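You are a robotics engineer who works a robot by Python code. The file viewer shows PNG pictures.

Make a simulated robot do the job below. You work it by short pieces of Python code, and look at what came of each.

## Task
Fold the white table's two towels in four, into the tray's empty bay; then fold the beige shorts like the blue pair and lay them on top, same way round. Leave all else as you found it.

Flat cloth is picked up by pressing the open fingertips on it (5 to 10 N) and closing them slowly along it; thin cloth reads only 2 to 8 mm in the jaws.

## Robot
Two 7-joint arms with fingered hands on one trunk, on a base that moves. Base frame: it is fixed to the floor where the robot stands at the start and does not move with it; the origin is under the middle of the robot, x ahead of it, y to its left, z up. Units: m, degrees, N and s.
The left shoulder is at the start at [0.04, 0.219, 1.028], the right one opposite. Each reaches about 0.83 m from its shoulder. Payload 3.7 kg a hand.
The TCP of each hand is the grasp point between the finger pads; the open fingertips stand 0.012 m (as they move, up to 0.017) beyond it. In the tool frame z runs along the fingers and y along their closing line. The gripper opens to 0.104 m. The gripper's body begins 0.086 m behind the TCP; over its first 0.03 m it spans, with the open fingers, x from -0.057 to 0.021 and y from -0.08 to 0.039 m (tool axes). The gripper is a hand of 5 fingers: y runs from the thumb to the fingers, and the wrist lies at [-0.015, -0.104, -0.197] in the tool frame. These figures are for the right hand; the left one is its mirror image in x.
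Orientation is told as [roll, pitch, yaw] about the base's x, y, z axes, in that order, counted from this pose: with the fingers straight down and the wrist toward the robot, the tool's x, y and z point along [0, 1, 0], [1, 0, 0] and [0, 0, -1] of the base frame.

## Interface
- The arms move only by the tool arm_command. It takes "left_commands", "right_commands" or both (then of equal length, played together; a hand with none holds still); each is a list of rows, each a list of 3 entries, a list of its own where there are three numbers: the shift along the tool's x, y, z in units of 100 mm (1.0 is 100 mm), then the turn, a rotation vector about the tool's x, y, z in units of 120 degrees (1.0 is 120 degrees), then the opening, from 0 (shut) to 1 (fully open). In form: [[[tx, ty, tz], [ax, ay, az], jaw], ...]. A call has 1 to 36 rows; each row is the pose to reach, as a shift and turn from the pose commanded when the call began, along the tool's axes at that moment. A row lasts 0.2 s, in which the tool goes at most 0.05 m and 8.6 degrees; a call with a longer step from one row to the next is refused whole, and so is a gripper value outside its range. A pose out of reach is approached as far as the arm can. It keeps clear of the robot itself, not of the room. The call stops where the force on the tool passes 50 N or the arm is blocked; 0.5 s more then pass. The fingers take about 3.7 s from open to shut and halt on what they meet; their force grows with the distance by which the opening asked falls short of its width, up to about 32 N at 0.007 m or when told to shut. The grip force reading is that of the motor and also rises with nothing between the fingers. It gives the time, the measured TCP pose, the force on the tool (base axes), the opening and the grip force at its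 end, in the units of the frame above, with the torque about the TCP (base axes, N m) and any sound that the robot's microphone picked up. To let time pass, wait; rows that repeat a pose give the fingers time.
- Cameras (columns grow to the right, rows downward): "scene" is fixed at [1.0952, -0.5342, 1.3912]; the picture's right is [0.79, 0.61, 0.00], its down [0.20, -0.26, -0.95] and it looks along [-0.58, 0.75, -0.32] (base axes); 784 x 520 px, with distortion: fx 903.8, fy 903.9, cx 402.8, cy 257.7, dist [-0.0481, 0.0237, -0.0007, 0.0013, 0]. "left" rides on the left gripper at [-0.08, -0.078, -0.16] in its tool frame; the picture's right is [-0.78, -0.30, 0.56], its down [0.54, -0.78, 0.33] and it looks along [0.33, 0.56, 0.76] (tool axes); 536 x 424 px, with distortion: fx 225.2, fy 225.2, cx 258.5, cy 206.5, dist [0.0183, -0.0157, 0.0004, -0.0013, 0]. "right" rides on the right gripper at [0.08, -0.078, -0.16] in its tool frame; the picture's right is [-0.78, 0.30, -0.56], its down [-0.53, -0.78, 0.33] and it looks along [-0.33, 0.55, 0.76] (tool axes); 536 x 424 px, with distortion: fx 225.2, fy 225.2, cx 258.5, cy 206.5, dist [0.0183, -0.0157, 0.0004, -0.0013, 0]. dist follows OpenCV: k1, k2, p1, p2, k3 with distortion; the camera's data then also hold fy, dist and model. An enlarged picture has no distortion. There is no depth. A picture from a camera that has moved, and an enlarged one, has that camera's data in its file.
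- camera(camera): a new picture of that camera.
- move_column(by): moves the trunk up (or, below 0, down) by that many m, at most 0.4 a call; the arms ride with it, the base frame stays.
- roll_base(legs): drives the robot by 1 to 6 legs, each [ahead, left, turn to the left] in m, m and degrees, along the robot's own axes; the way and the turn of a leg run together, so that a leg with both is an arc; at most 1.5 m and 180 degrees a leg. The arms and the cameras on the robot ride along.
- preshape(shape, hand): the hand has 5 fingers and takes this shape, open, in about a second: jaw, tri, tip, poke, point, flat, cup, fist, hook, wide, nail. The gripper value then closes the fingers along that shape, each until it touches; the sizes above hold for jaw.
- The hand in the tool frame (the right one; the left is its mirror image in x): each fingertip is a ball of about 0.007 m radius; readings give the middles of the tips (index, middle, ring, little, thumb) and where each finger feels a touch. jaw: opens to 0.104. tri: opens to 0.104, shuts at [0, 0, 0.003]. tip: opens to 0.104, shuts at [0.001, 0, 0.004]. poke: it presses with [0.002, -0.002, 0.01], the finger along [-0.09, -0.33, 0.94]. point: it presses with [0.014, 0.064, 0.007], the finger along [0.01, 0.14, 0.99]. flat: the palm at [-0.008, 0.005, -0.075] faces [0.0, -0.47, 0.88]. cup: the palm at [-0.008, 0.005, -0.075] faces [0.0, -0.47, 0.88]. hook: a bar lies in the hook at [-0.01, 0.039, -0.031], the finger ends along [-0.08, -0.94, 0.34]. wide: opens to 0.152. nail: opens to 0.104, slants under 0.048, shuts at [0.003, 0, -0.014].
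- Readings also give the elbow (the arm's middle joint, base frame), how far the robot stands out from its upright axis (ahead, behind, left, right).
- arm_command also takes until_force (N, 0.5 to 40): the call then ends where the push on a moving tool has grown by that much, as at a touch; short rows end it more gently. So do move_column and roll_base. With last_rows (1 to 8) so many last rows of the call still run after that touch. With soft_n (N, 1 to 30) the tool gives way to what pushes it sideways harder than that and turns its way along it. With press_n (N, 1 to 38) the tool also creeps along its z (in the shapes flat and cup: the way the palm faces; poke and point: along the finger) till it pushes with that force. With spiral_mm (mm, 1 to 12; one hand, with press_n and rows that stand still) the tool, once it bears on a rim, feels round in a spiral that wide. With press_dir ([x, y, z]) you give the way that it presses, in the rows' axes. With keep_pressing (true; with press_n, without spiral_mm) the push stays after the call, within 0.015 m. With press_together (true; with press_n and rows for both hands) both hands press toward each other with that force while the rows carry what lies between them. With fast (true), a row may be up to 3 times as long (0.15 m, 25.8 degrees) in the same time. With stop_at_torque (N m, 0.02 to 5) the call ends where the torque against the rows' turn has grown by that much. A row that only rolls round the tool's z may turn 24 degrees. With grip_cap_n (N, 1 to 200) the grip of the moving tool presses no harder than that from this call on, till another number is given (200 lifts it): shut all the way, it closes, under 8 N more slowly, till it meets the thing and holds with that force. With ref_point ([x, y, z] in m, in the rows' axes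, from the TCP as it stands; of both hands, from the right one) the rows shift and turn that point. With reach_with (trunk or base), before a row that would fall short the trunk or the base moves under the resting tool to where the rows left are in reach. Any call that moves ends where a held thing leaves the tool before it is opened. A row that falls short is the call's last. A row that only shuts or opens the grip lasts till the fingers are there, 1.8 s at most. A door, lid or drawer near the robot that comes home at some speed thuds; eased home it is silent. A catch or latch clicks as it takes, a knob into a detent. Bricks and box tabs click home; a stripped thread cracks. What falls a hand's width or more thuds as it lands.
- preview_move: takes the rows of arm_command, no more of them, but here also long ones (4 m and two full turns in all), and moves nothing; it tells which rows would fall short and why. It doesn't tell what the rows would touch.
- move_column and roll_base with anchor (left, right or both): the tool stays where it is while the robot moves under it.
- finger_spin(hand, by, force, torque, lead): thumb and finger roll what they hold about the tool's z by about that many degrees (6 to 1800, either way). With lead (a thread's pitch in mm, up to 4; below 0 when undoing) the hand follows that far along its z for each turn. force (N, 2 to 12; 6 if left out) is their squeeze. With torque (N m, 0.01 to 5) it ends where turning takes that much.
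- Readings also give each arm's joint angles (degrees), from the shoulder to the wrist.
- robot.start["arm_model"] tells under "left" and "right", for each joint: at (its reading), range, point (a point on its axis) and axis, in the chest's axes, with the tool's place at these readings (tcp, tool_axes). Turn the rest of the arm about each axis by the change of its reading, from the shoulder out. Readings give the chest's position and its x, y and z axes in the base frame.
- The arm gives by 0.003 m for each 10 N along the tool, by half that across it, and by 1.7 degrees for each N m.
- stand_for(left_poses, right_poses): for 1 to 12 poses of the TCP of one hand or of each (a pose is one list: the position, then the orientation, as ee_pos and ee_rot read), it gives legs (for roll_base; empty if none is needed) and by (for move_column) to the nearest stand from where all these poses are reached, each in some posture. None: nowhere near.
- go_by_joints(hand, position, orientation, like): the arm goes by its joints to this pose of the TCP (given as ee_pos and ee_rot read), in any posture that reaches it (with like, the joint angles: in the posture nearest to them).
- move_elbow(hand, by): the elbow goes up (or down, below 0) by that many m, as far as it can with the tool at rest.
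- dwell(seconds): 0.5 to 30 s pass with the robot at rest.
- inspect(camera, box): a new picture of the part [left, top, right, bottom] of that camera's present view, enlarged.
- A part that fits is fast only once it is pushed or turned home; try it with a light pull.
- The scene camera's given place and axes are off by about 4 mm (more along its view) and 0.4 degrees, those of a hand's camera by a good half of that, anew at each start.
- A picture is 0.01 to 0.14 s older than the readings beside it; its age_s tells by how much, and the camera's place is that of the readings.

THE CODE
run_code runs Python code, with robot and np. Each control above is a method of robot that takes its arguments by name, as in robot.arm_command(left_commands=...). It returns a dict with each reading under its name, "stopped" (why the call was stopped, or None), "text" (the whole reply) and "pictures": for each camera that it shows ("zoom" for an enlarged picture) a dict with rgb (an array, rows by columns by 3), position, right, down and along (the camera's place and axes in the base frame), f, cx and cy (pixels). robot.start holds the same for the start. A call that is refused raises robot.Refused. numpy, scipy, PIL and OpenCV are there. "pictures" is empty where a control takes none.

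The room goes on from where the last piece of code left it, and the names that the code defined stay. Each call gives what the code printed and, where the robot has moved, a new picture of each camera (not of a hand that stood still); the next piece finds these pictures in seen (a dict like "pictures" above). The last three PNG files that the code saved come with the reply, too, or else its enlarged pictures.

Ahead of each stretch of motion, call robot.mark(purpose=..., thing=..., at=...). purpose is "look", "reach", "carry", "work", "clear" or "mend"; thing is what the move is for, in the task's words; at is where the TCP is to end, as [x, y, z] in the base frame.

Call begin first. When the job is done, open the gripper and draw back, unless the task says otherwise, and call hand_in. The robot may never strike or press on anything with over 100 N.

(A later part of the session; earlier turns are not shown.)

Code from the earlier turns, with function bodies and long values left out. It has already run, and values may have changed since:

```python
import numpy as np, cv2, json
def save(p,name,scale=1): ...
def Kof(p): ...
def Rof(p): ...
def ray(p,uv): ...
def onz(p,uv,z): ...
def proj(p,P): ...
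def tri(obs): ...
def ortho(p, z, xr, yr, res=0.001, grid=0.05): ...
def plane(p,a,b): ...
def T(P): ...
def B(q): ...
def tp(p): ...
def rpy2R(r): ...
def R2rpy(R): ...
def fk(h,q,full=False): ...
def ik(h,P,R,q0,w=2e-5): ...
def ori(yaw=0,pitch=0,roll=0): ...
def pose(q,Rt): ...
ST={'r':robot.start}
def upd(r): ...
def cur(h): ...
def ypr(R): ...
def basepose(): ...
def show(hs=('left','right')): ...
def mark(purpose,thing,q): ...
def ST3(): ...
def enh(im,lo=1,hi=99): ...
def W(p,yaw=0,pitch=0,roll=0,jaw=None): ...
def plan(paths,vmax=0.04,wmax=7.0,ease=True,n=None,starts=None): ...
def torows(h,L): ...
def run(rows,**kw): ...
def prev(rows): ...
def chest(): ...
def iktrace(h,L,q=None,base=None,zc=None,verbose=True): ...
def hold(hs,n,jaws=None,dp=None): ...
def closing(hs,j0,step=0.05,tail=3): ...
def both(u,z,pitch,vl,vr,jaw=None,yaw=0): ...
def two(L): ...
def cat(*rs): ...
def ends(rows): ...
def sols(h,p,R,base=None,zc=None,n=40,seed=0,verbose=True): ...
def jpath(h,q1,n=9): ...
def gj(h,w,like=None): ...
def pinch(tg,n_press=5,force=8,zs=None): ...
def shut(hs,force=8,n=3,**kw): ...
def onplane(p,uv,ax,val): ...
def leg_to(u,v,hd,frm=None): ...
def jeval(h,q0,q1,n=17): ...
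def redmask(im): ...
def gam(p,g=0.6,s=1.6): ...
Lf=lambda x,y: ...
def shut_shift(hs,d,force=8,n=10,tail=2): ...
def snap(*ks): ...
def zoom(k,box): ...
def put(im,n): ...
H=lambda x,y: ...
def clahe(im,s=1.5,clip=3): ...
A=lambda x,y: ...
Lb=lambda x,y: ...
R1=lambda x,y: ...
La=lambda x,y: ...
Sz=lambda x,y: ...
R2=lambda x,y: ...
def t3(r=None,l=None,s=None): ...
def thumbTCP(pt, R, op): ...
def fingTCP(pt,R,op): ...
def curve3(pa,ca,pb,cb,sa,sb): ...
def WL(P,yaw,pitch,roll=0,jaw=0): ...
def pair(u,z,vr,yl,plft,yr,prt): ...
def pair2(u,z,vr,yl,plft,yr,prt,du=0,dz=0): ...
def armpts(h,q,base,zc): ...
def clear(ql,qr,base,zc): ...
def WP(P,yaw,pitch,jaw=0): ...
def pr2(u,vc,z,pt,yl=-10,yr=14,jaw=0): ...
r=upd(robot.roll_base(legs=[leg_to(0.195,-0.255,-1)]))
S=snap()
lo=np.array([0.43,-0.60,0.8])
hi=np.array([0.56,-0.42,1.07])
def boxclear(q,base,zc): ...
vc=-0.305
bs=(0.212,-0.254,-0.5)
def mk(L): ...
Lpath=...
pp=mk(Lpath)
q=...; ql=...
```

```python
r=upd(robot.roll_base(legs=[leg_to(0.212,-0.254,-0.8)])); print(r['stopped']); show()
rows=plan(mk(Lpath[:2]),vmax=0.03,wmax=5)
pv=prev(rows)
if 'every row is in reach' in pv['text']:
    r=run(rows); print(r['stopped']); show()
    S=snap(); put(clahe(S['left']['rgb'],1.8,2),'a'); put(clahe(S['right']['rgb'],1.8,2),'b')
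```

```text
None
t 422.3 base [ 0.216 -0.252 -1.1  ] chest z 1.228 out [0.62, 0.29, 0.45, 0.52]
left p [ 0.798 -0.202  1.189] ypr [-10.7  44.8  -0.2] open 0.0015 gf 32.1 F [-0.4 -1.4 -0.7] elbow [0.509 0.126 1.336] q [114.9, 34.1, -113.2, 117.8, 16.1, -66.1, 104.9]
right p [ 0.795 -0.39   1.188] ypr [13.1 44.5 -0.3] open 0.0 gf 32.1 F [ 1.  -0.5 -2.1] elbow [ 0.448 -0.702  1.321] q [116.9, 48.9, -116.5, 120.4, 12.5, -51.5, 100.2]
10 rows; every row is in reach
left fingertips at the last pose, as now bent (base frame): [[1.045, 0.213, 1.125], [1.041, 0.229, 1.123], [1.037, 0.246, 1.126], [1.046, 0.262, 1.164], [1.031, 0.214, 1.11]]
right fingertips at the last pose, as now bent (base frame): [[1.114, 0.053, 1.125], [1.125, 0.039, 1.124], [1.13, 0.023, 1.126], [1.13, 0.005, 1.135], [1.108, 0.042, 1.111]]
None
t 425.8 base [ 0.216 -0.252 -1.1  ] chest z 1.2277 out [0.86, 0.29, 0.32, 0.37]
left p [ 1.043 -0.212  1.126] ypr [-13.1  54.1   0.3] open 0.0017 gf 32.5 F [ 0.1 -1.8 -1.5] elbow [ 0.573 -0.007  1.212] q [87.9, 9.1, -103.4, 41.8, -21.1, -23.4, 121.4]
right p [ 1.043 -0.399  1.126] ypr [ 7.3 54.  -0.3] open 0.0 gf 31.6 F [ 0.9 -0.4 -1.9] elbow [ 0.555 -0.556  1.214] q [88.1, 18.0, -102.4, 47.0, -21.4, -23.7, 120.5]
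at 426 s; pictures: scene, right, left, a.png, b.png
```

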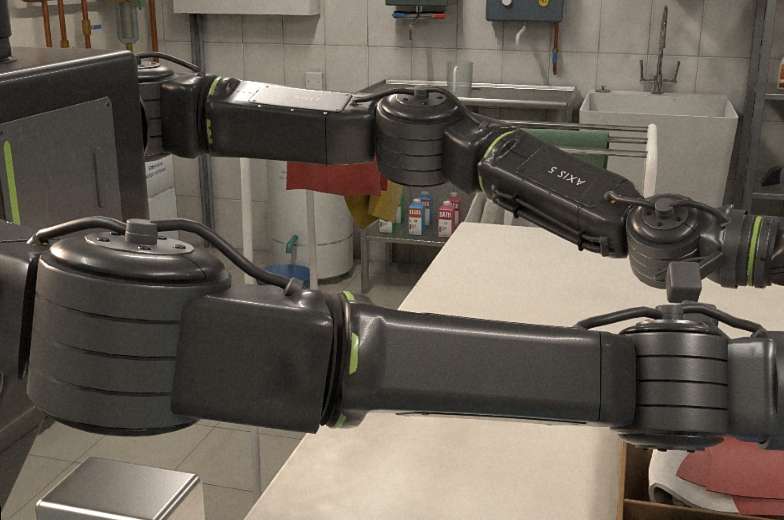

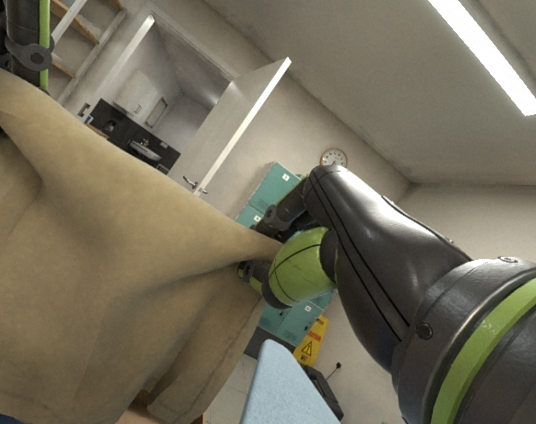

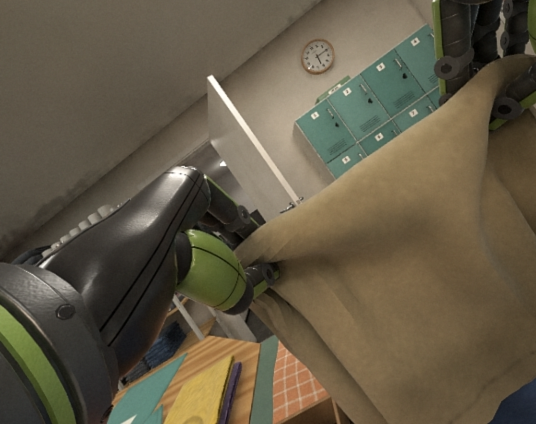

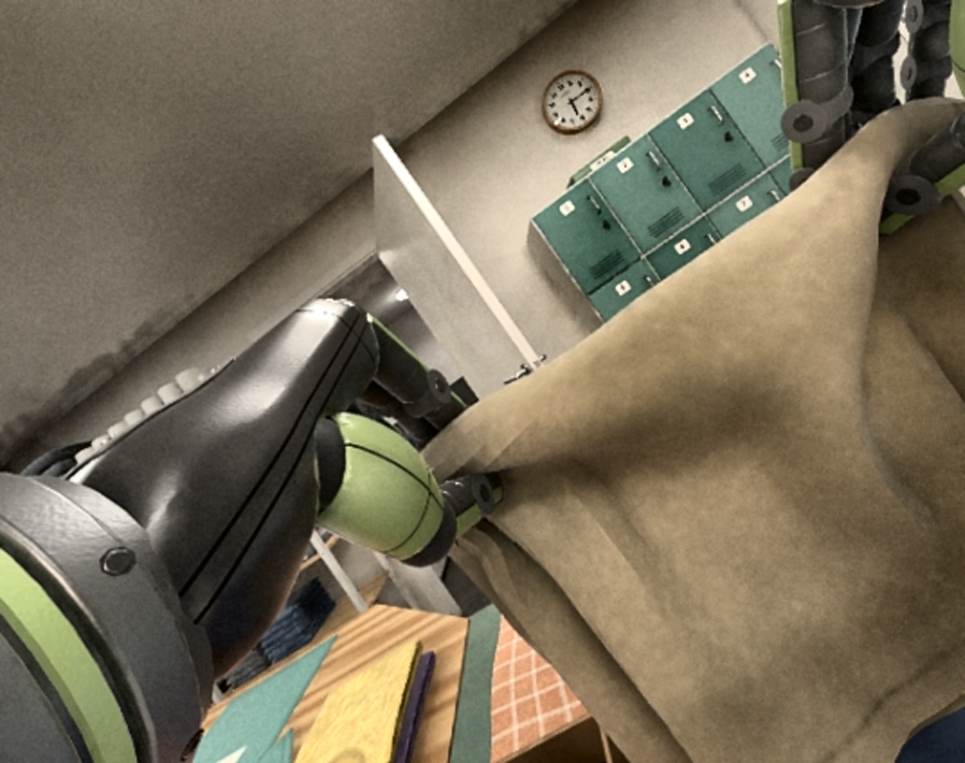

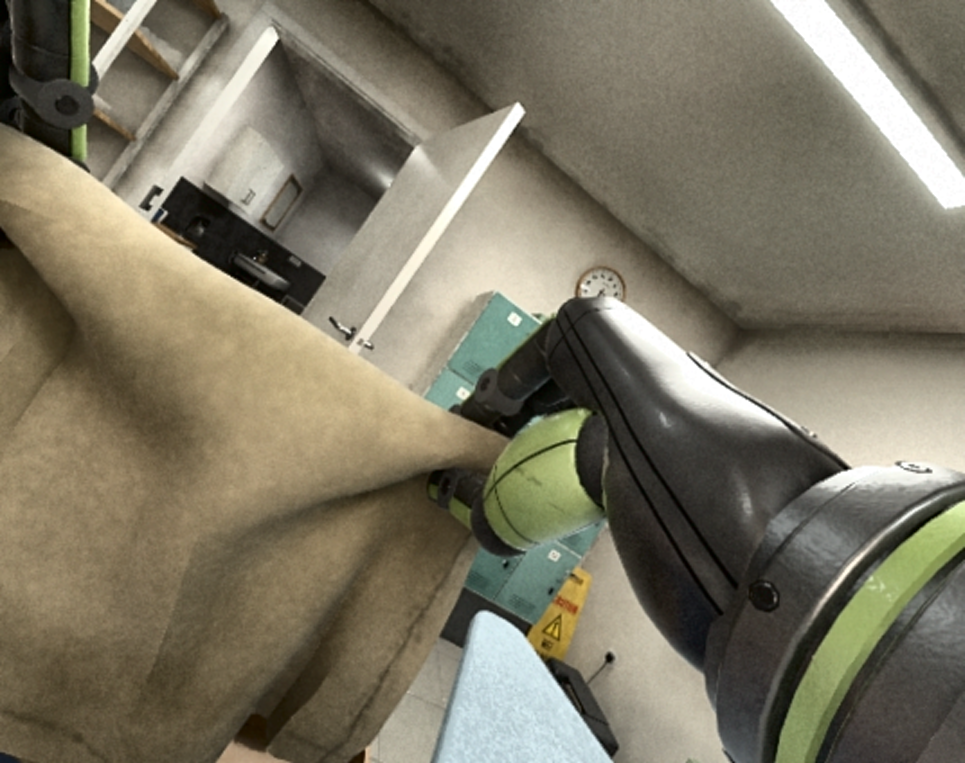

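```python
L1=[(1.056,1.108,54,-13,7),(1.056,1.092,54,-13,7),(1.025,1.077,51,-15,5),(0.99,1.055,46,-17,2),(0.945,1.01,40,-20,-1)]
rows=plan(mk(L1),vmax=0.016,wmax=4)
pv=prev(rows)
if 'every row is in reach' in pv['text']:
    mark('carry','beige shorts, onto the blue pair',(0.89,-0.305,0.92))
    r=run(rows); print(r['stopped']); show(); print(boxclear(r['right_joint angles'],basepose(),r['chest position'][2]))
    S=snap(); put(clahe(S['left']['rgb'],1.8,2),'a'); put(clahe(S['right']['rgb'],1.8,2),'b')
```

```text
13 rows; every row is in reach
left fingertips at the last pose, as now bent (base frame): [[0.961, 0.175, 1.017], [0.959, 0.192, 1.015], [0.957, 0.209, 1.018], [0.977, 0.224, 1.053], [0.944, 0.178, 1.006]]
right fingertips at the last pose, as now bent (base frame): [[1.032, 0.017, 1.016], [1.04, 0.001, 1.015], [1.043, -0.015, 1.018], [1.043, -0.032, 1.029], [1.021, 0.006, 1.005]]
None
t 431.1 base [ 0.216 -0.252 -1.1  ] chest z 1.2284 out [0.78, 0.29, 0.4, 0.42]
left p [ 0.951 -0.212  1.021] ypr [-20.   40.2  -0. ] open 0.0017 gf 32.0 F [ 0.8 -1.5  0.4] elbow [0.559 0.062 1.213] q [88.4, 21.7, -112.0, 69.7, -7.5, -28.2, 112.5]
right p [ 0.951 -0.398  1.02 ] ypr [-1.  40.  -0.1] open 0.0 gf 31.5 F [ 0.8 -0.1 -0.7] elbow [ 0.54  -0.598  1.209] q [87.3, 26.0, -109.5, 74.8, 1.7, -47.2, 106.3]
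0.06
at 431 s; pictures: scene, right, left, a.png, b.png
```

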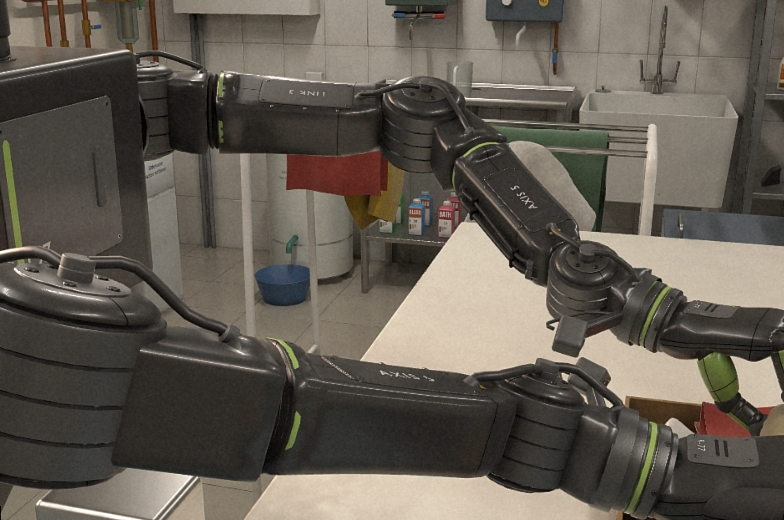

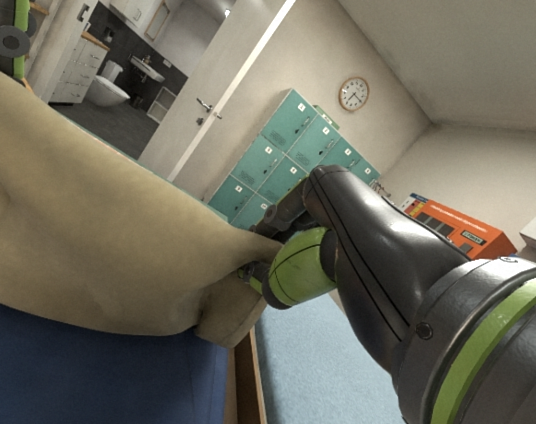

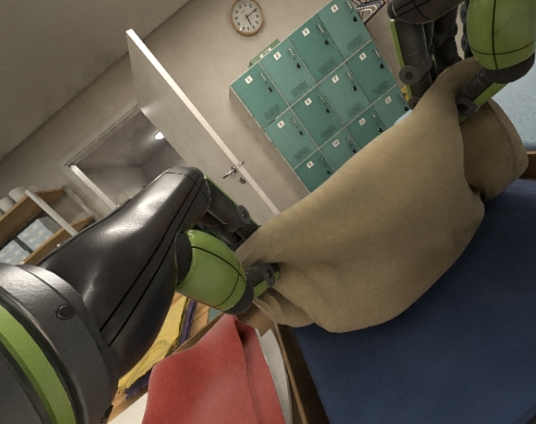

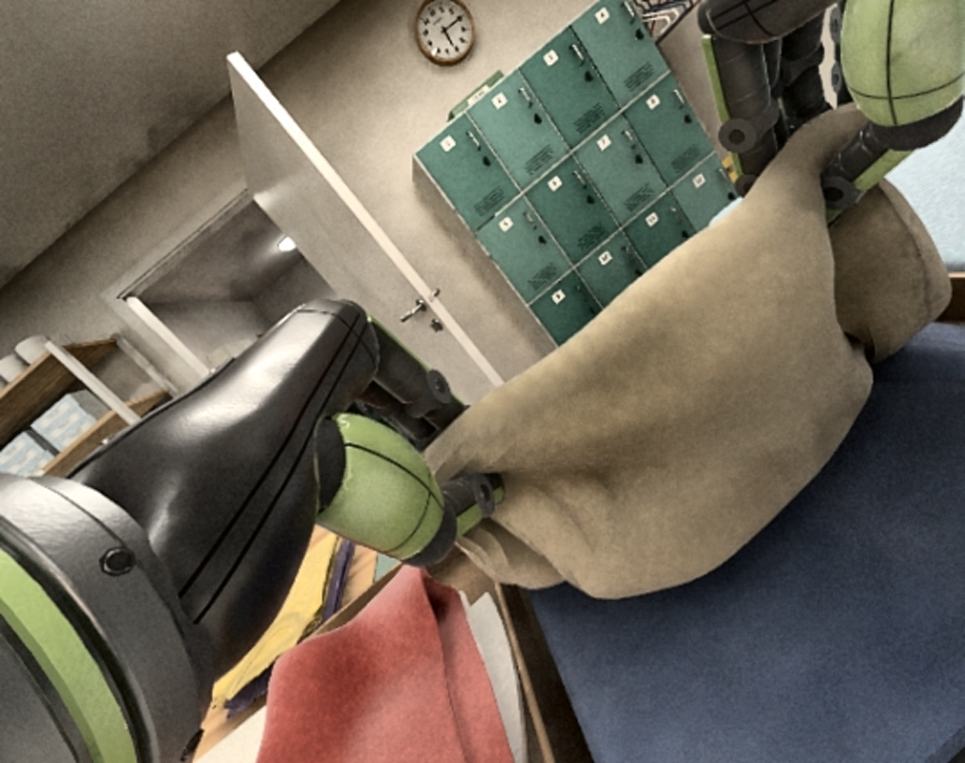

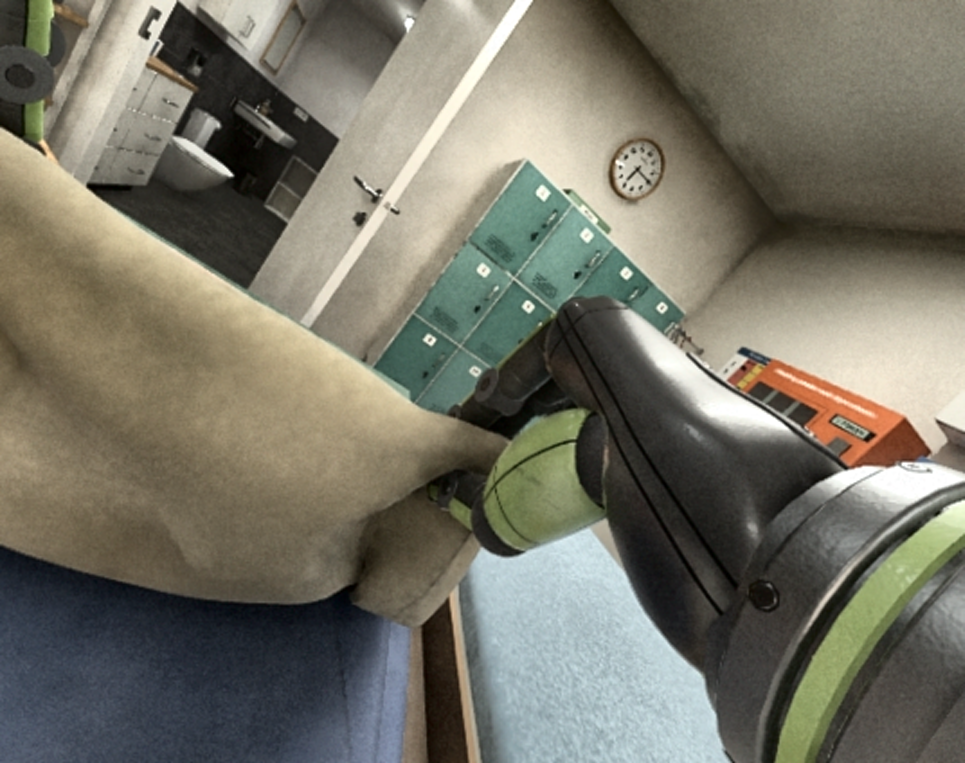

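```python
print(onz(S['right'],np.array((410,625))/1.8,0.885),onz(S['left'],np.array((500,585))/1.8,0.897),onz(S['right'],np.array((230,600))/1.8,0.895))
L2=[(0.905,0.958,34,-22,-4),(0.878,0.92,30,-23,-5)]
rows=plan(mk(L2),vmax=0.014,wmax=4)
pv=prev(rows)
q=ST['r']['right_joint angles']
for w in rows['right']: q=iktrace('right',[w],q=q,verbose=False); print(boxclear(q,basepose(),1.228),end=' ')
if 'every row is in reach' in pv['text']:
    r=run(rows); print(r['stopped']); show(); print(boxclear(r['right_joint angles'],basepose(),r['chest position'][2]))
    S=snap(); put(clahe(S['left']['rgb'],1.8,2),'a'); put(clahe(S['right']['rgb'],1.8,2),'b')
    put(np.hstack([ortho(S[c],0.905,(0.78,1.2),(-0.54,-0.1),0.0008) for c in ('left','right')]),'c')
```

```text
[ 0.972 -0.467  0.885] [ 1.023 -0.155  0.897] [ 0.941 -0.354  0.895]
10 rows; every row is in reach
left fingertips at the last pose, as now bent (base frame): [[0.901, 0.147, 0.923], [0.899, 0.164, 0.922], [0.9, 0.181, 0.925], [0.926, 0.195, 0.955], [0.883, 0.151, 0.915]]
right fingertips at the last pose, as now bent (base frame): [[0.973, -0.011, 0.923], [0.98, -0.027, 0.922], [0.982, -0.043, 0.926], [0.983, -0.059, 0.937], [0.96, -0.021, 0.915]]
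0.058 0.053 0.048 0.043 0.038 0.032 0.026 0.02 0.016 0.013 None
t 434.2 base [ 0.216 -0.252 -1.1  ] chest z 1.2279 out [0.72, 0.29, 0.41, 0.43]
left p [ 0.886 -0.215  0.927] ypr [-22.8  30.3  -0.1] open 0.0017 gf 32.0 F [ 0.7 -0.9  1.6] elbow [0.555 0.071 1.195] q [85.4, 23.3, -118.5, 77.7, -4.9, -30.5, 112.3]
right p [ 0.886 -0.4    0.927] ypr [-5.1 30.1  0.3] open 0.0 gf 31.7 F [ 0.5 -0.3  0.4] elbow [ 0.533 -0.606  1.179] q [81.6, 27.6, -111.8, 82.8, 5.9, -55.7, 107.5]
0.013
at 434 s; pictures: scene, right, left, a.png, b.png, c.png
```

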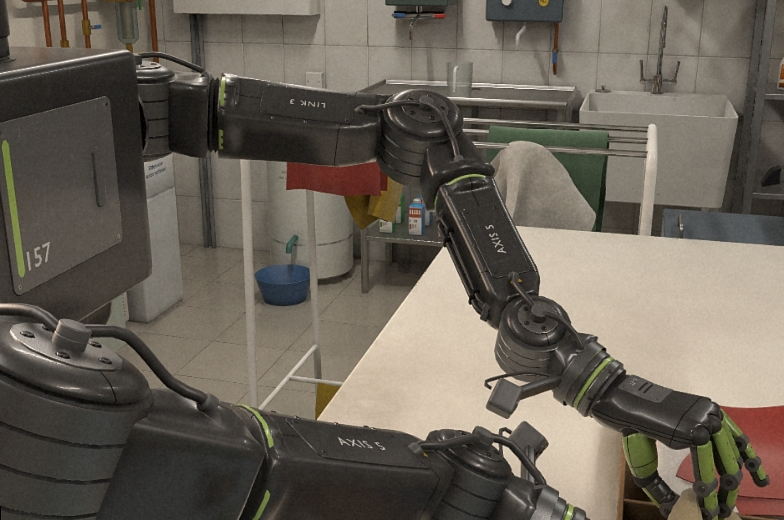

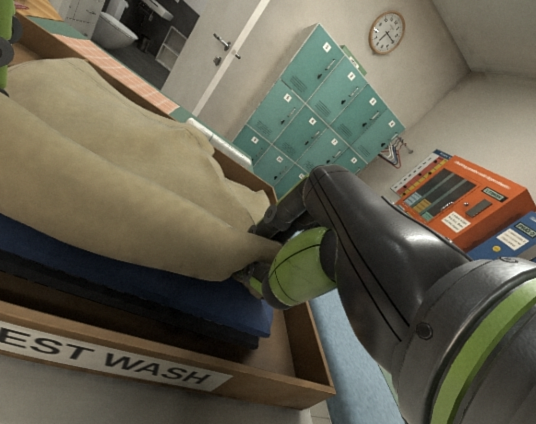

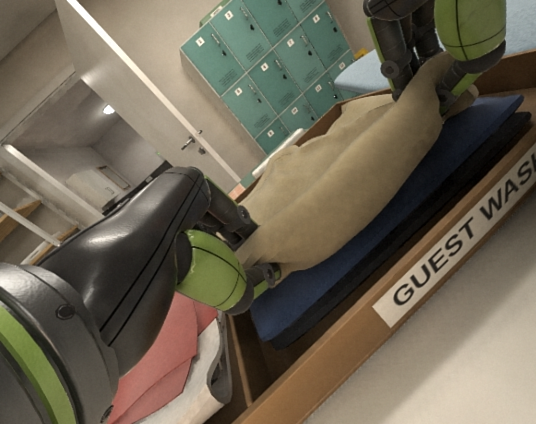

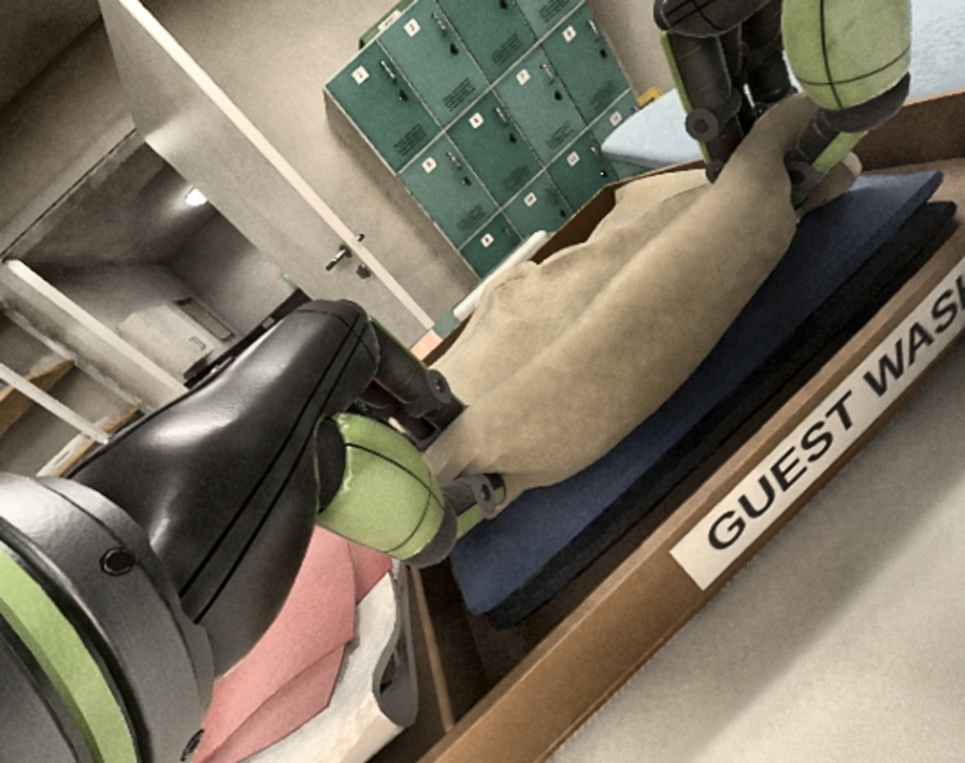

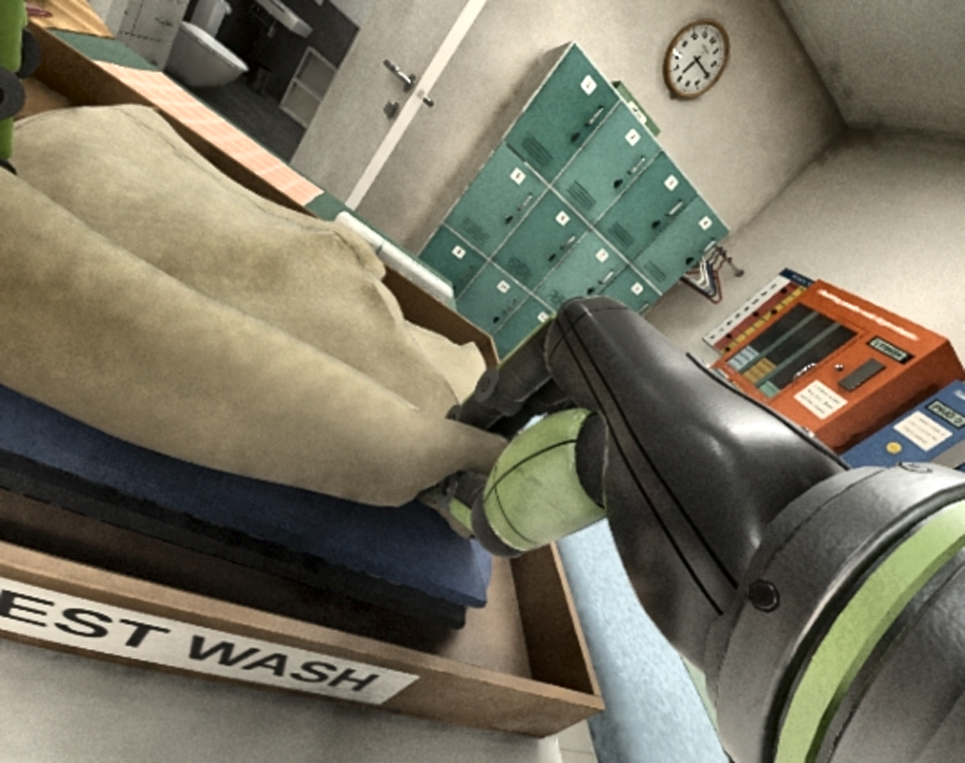

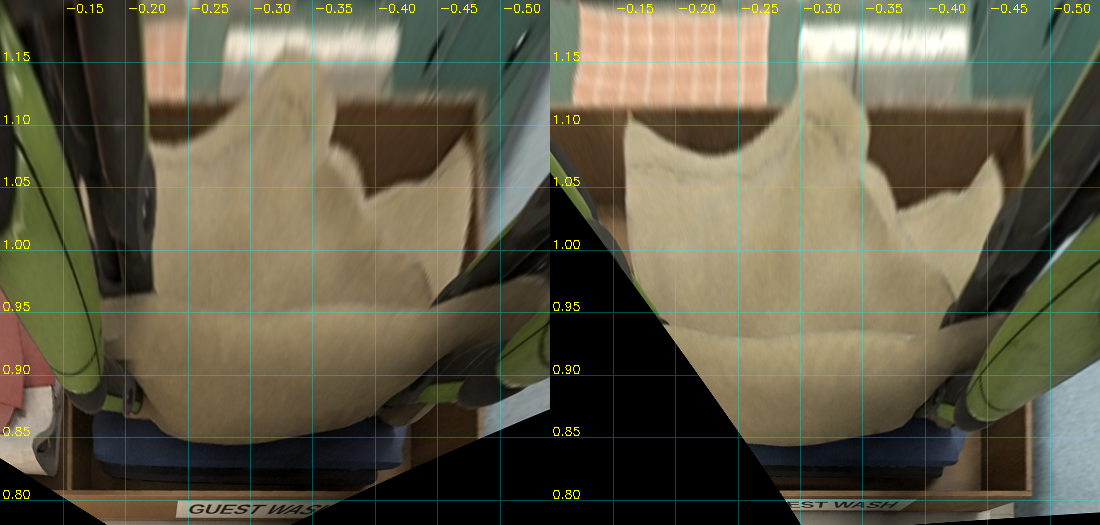

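```python
mark('clear','beige shorts',(0.87,-0.305,1.07))
pl,Rl=cur('left'); pr,Rr=cur('right')
rows={'left':[(pl+[0.002,0,-0.004],Rl,0.55)]*2,'right':[(pr+[0.002,0,-0.004],Rr,0.55)]*2}
r=run(rows); show()
r=run(hold(('left','right'),1,jaws=[0.56]))
rows=plan({'left':[(pl+[-0.014,0.004,0.006],Rl,0.6),W(pl+[-0.018,0.006,0.05],-22,26,0,0.65),W((0.885,-0.19,1.07),-15,14,0,0.7)],
           'right':[(pr+[-0.014,0,0.006],Rr,0.6),W(pr+[-0.018,0,0.05],-4,26,0,0.65),W((0.885,-0.41,1.07),3,14,0,0.7)]},vmax=0.018,wmax=4)
pv=prev(rows)
q=ST['r']['right_joint angles']
for w in rows['right']: q=iktrace('right',[w],q=q,verbose=False); print(boxclear(q,basepose(),1.228),end=' ')
if 'every row is in reach' in pv['text']:
    r=run(rows); print(r['stopped']); show()
    S=snap(); put(clahe(S['left']['rgb'],1.8,2),'a'); put(clahe(S['right']['rgb'],1.8,2),'b')
    put(np.hstack([ortho(S[c],0.9,(0.78,1.2),(-0.54,0.1),0.001) for c in ('left','right')]),'c')
```

```text
t 435.9 base [ 0.216 -0.252 -1.1  ] chest z 1.2282 out [0.73, 0.29, 0.4, 0.43]
left p [ 0.888 -0.214  0.924] ypr [-22.8  30.2  -0.2] open 0.0566 gf 0.1 F [ 1.  -0.7  4.5] elbow [0.555 0.07  1.192] q [84.8, 23.1, -118.2, 76.7, -5.2, -29.7, 112.3]
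right p [ 0.889 -0.401  0.922] ypr [-5.1 30.   0.2] open 0.0562 gf 0.0 F [ 0.8 -1.4 -0.2] elbow [ 0.534 -0.604  1.176] q [81.0, 27.1, -111.8, 81.3, 5.6, -54.9, 107.6]
11 rows; every row is in reach
left fingertips at the last pose, as now bent (base frame): [[0.926, 0.175, 1.071], [0.924, 0.192, 1.071], [0.92, 0.208, 1.075], [0.918, 0.223, 1.088], [0.855, 0.171, 1.055]]
right fingertips at the last pose, as now bent (base frame): [[1.005, -0.005, 1.074], [1.012, -0.021, 1.074], [1.019, -0.036, 1.078], [1.025, -0.05, 1.091], [0.944, -0.042, 1.058]]
0.01 0.011 0.024 0.04 0.057 0.075 0.093 0.112 0.126 0.13 0.132 None
t 439.8 base [ 0.216 -0.252 -1.1  ] chest z 1.227 out [0.74, 0.29, 0.4, 0.45]
left p [ 0.886 -0.19   1.066] ypr [-15.3  13.7  -0.1] open 0.0724 gf 0.1 F [-0.4 -0.1  0.4] elbow [0.545 0.064 1.319] q [109.7, 21.7, -121.3, 78.8, 66.4, -35.7, 64.2]
right p [ 0.886 -0.41   1.07 ] ypr [ 2.9 14.   0. ] open 0.0707 gf 0.1 F [ 0.6 -0.5 -0.4] elbow [ 0.52  -0.627  1.291] q [104.5, 31.7, -111.1, 82.5, 57.5, -47.3, 66.3]
at 440 s; pictures: scene, right, left, a.png, b.png, c.png
```

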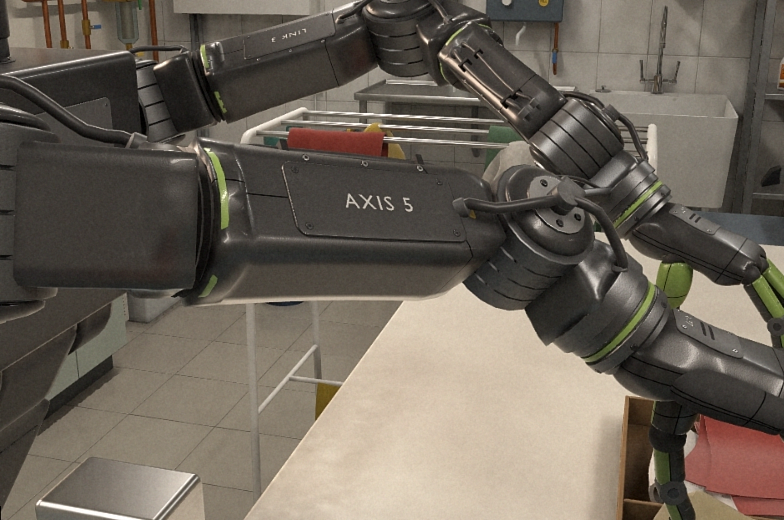

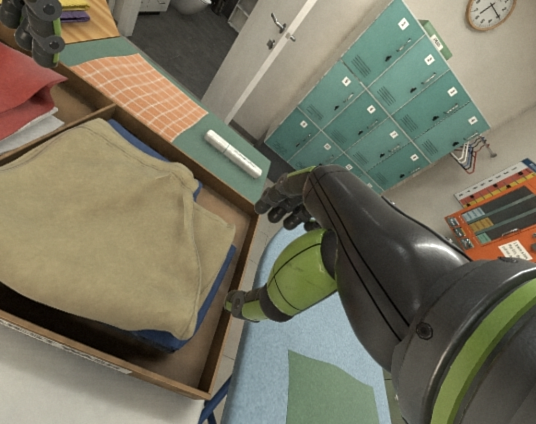

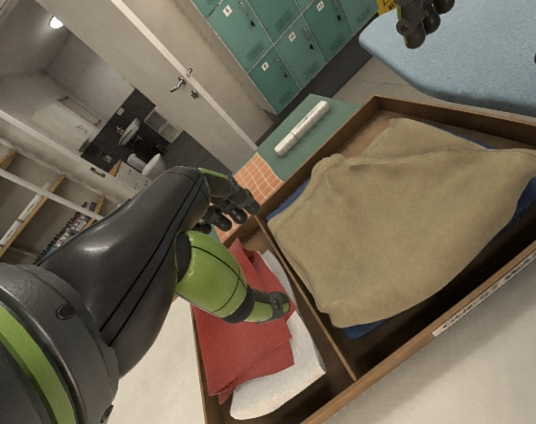

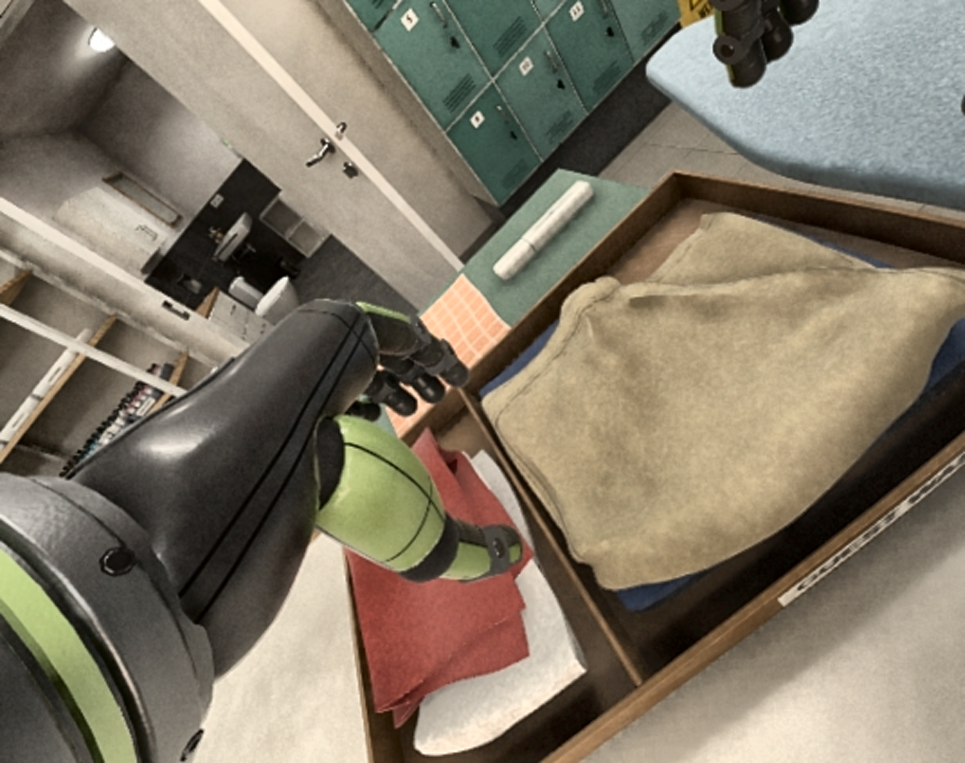

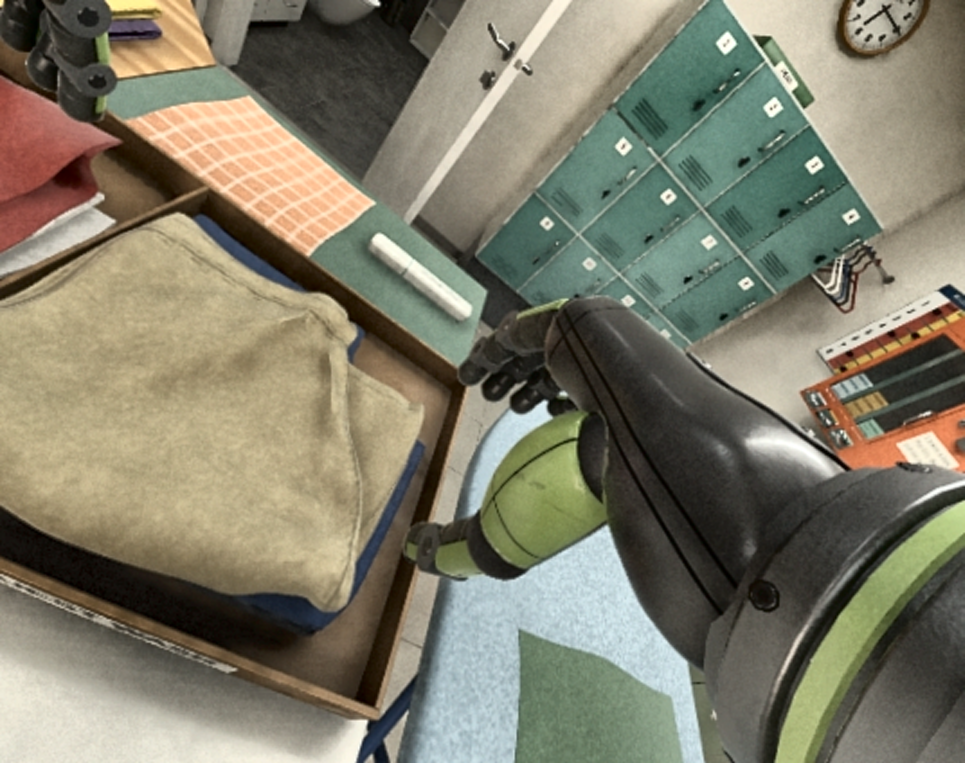

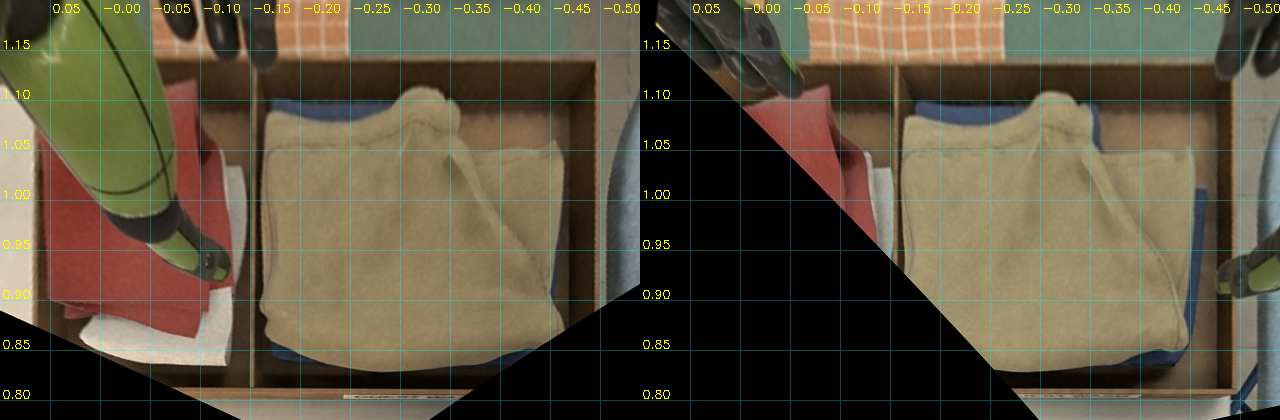

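```python
z2=zoom('left',[180,215,370,424]); z3=zoom('right',[0,20,130,170]); z4=zoom('right',[0,100,260,370])
put(clahe(z2['rgb'],2,2),'a'); put(clahe(z3['rgb'],1.6,2),'b'); put(clahe(z4['rgb'],2,2),'c')
```

```text
at 440 s; pictures: a.png, b.png, c.png
```

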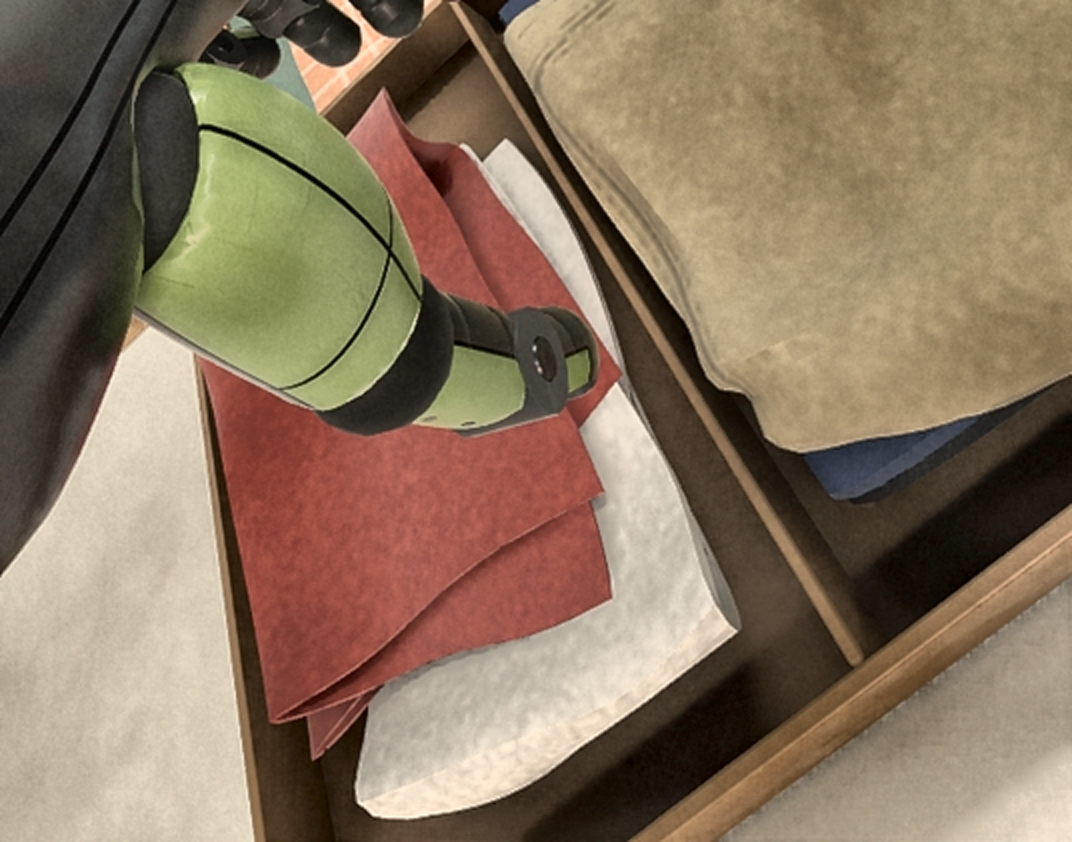

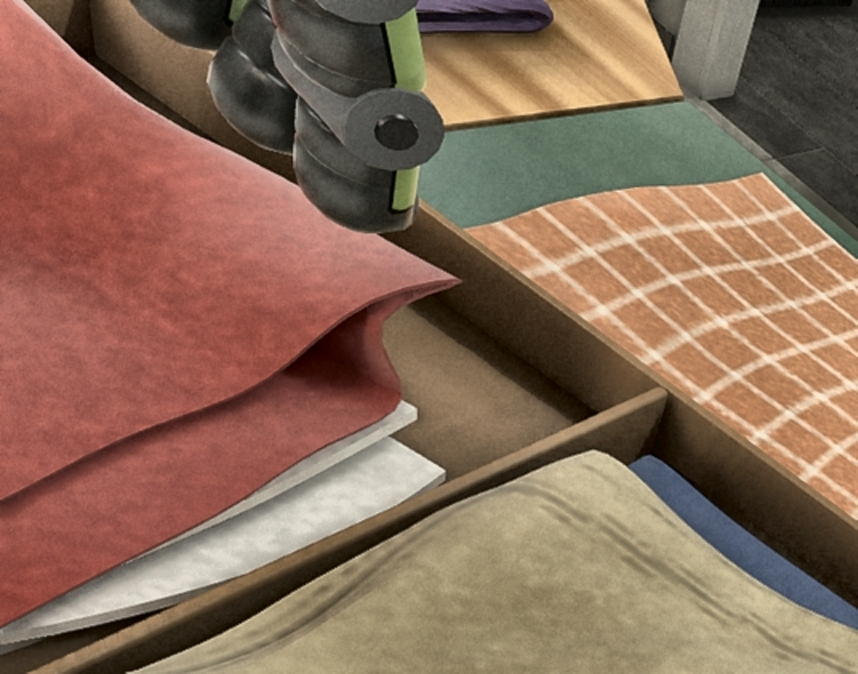

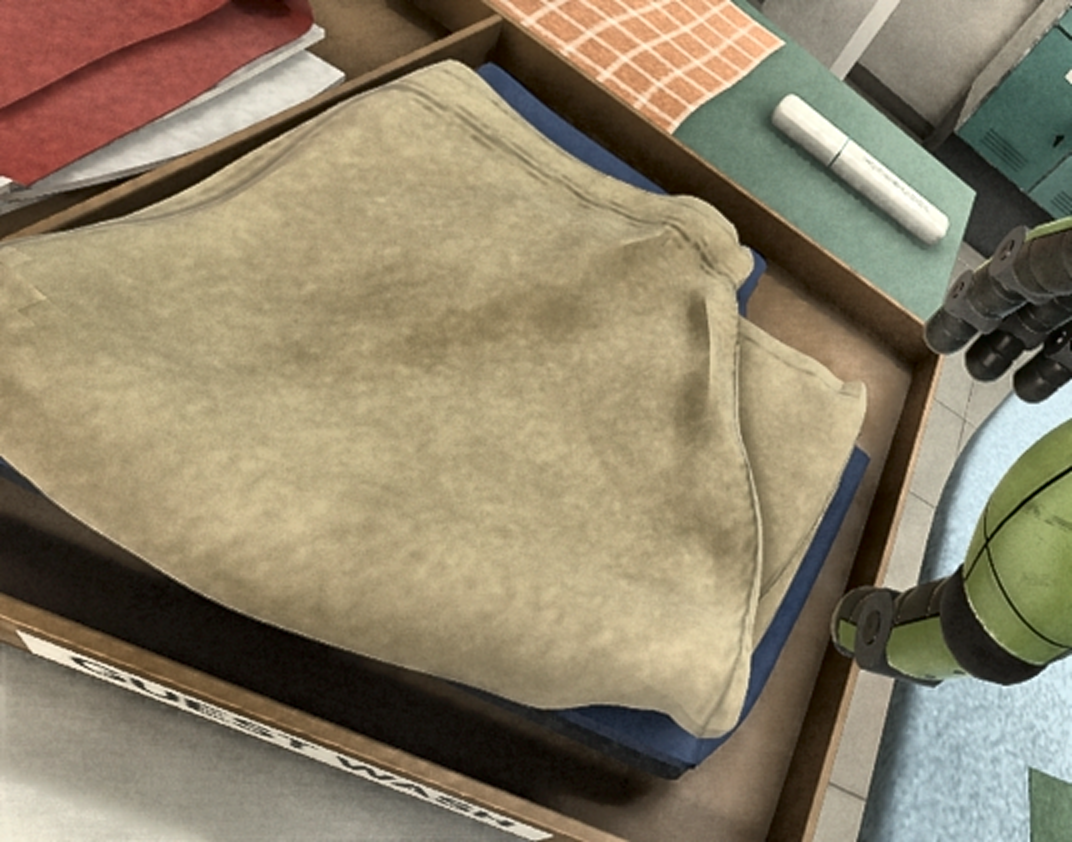

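```python
print('loop tip',tri([(z2,np.array((385,90))/2),(z3,np.array((460,280))/1.6)]))
print('loop bottom',tri([(z2,np.array((460,146))/2),(z3,np.array((401,400))/1.6)]))
print('white top corner',tri([(z2,np.array((505,140))/2),(z3,np.array((444,470))/1.6)]))
print('red lower corner',tri([(z2,np.array((622,372))/2),(z4,np.array((22,186))/2)]))
for n,uv in dict(A=(602,495),Bc=(612,598),fold_top=(272,722),fold_low=(313,757)).items(): print(n,onz(z2,np.array(uv)/2,0.885),onz(z2,np.array(uv)/2,0.9))
zl=zoom('left',[260,105,536,345])
print('beige hood',tri([(zl,np.array(proj(zl,np.array([1.1,-0.32,0.91])))[0]),(z4,np.array(proj(z4,np.array([1.1,-0.32,0.91])))[0])])[0])
put(clahe(zl['rgb'],2,2),'a')
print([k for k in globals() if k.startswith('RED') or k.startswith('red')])
```

```text
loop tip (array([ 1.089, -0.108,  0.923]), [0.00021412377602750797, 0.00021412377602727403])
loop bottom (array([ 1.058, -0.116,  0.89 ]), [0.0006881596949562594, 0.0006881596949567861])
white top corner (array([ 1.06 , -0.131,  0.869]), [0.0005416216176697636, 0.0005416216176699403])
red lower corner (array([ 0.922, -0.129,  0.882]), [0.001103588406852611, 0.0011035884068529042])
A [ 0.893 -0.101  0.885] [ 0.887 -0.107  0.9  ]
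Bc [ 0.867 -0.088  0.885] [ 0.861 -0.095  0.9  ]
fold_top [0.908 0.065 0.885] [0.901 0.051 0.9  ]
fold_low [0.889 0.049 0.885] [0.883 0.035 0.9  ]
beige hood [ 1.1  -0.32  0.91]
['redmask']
at 440 s; pictures: a.png
```

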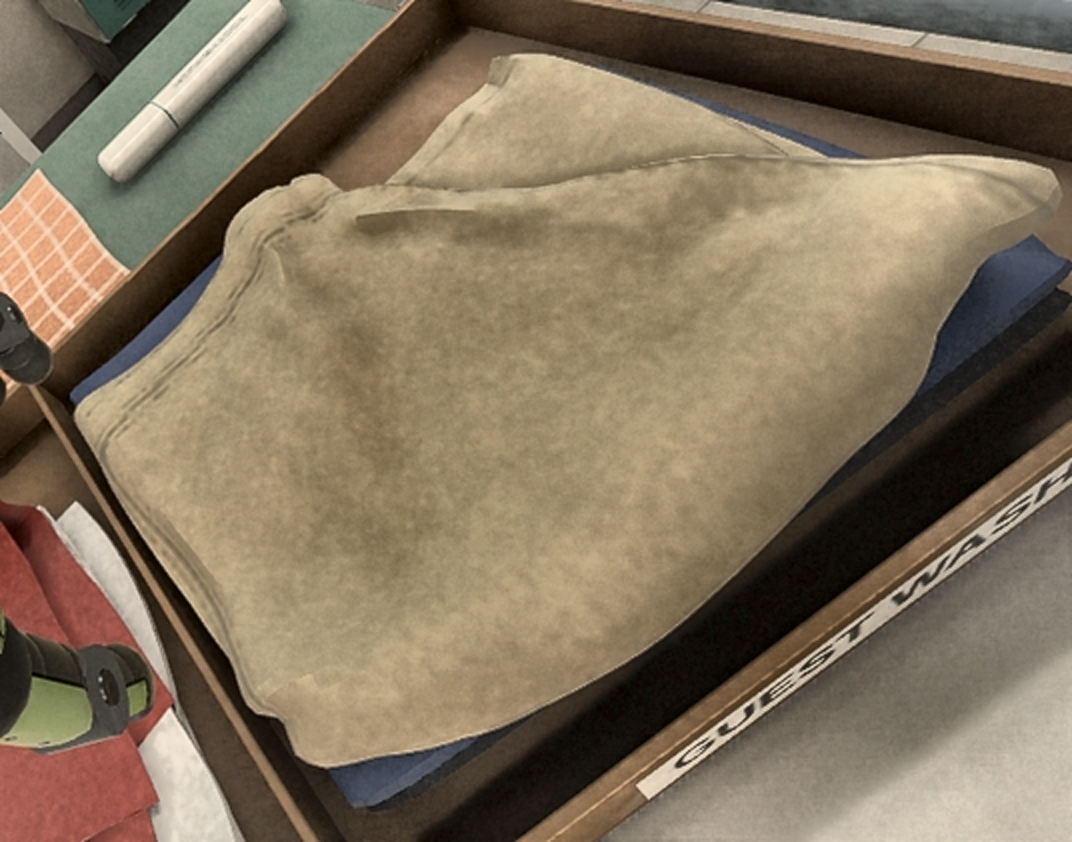

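```python
S=snap('left'); c0=S['left']; p0,R0=cur('left')
def fake(p,yaw,pitch):
    R=ori(yaw,pitch); M=R@R0.T; c=dict(c0)
    c['position']=np.array(p)+M@(np.array(c0['position'])-p0)
    for k_ in ('right','down','along'): c[k_]=M@np.array(c0[k_])
    return c
ca=fake((0.892,0.204,0.888),-23.1,25.1); cb=fake((0.8,0.3,1.019),-15,10.1)
for a,b in [((289,72),(340,52)),((305,60),(357,43)),((370,37),(385,5)),((290,105),(338,76)),((397,122),(430,112))]:
    print(tri([(ca,a),(cb,b)]),onplane(ca,a,1,0.045).round(3),onplane(cb,b,1,0.045).round(3))
```

```text
(array([1.058, 0.019, 0.947]), [0.002984527017729636, 0.00298452701772955]) [1.001 0.045 0.956] [1.02  0.045 0.969]
(array([1.038, 0.   , 0.947]), [0.0015739556670738575, 0.0015739556670739702]) [0.962 0.045 0.96 ] [0.976 0.045 0.984]
(array([ 1.162, -0.193,  0.876]), [0.0188856538948248, 0.018885653894824626]) [0.882 0.045 0.953] [0.915 0.045 1.027]
(array([1.065, 0.038, 0.912]), [0.00023631204571104297, 0.00023631204571099488]) [1.048 0.045 0.916] [1.052 0.045 0.92 ]
(array([0.886, 0.045, 0.883]), [0.0027128695342510216, 0.002712869534250825]) [0.89  0.045 0.881] [0.882 0.045 0.886]
at 440 s; pictures: none, as the robot has not moved
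```

```python
mark('reach','red towel, puffy far fold',(0.99,-0.01,0.92))
r=upd(robot.preshape(shape='flat',hand='left')); print(r['left_fingertips'],r['left_opening'])
r=upd(robot.move_column(by=-0.06)); show(); print(boxclear(r['right_joint angles'],basepose(),r['chest position'][2]))
FT=np.array(r['left_fingertips'])
for pt in (16,20,24):
    print(pt,(FT@ori(0,pt).T).round(3).tolist(),'cam',(ori(0,pt)@[-0.08,-0.078,-0.16]).round(3),'palm',(ori(0,pt)@[0.008,0.005,-0.075]).round(3))
```

```text
[[-0.0106, 0.0931, -0.0197], [0.0108, 0.1031, -0.016], [0.0319, 0.0959, -0.021], [0.0538, 0.0731, -0.0316], [-0.0451, 0.0539, -0.0462]] 0.096
t 442.0 base [ 0.216 -0.252 -1.1  ] chest z 1.169 out [0.78, 0.34, 0.4, 0.45]
left p [ 0.887 -0.19   1.006] ypr [-15.3  13.7  -0.1] open 0.0 gf 0.0 F [-0.3 -1.   0.7] elbow [0.545 0.062 1.261] q [109.6, 21.5, -121.5, 78.4, 66.5, -35.4, 64.1]
right p [ 0.885 -0.41   1.011] ypr [ 2.9 14.   0. ] open 0.0707 gf 0.0 F [ 0.3 -0.9 -0.2] elbow [ 0.52  -0.626  1.233] q [104.6, 31.6, -111.4, 82.4, 57.4, -47.1, 66.5]
0.077
16 [[0.085, -0.012, 0.045], [0.097, 0.011, 0.047], [0.086, 0.032, 0.045], [0.063, 0.054, 0.055], [0.041, -0.04, 0.06]] cam [-0.119 -0.08   0.132] palm [-0.016  0.008  0.073]
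20 [[0.082, -0.012, 0.051], [0.094, 0.011, 0.054], [0.083, 0.032, 0.051], [0.059, 0.054, 0.06], [0.036, -0.039, 0.063]] cam [-0.128 -0.08   0.124] palm [-0.021  0.008  0.072]
24 [[0.078, -0.012, 0.057], [0.09, 0.011, 0.06], [0.079, 0.032, 0.057], [0.055, 0.054, 0.064], [0.032, -0.04, 0.065]] cam [-0.136 -0.08   0.114] palm [-0.026  0.008  0.071]
at 442 s; pictures: scene, right, left
```

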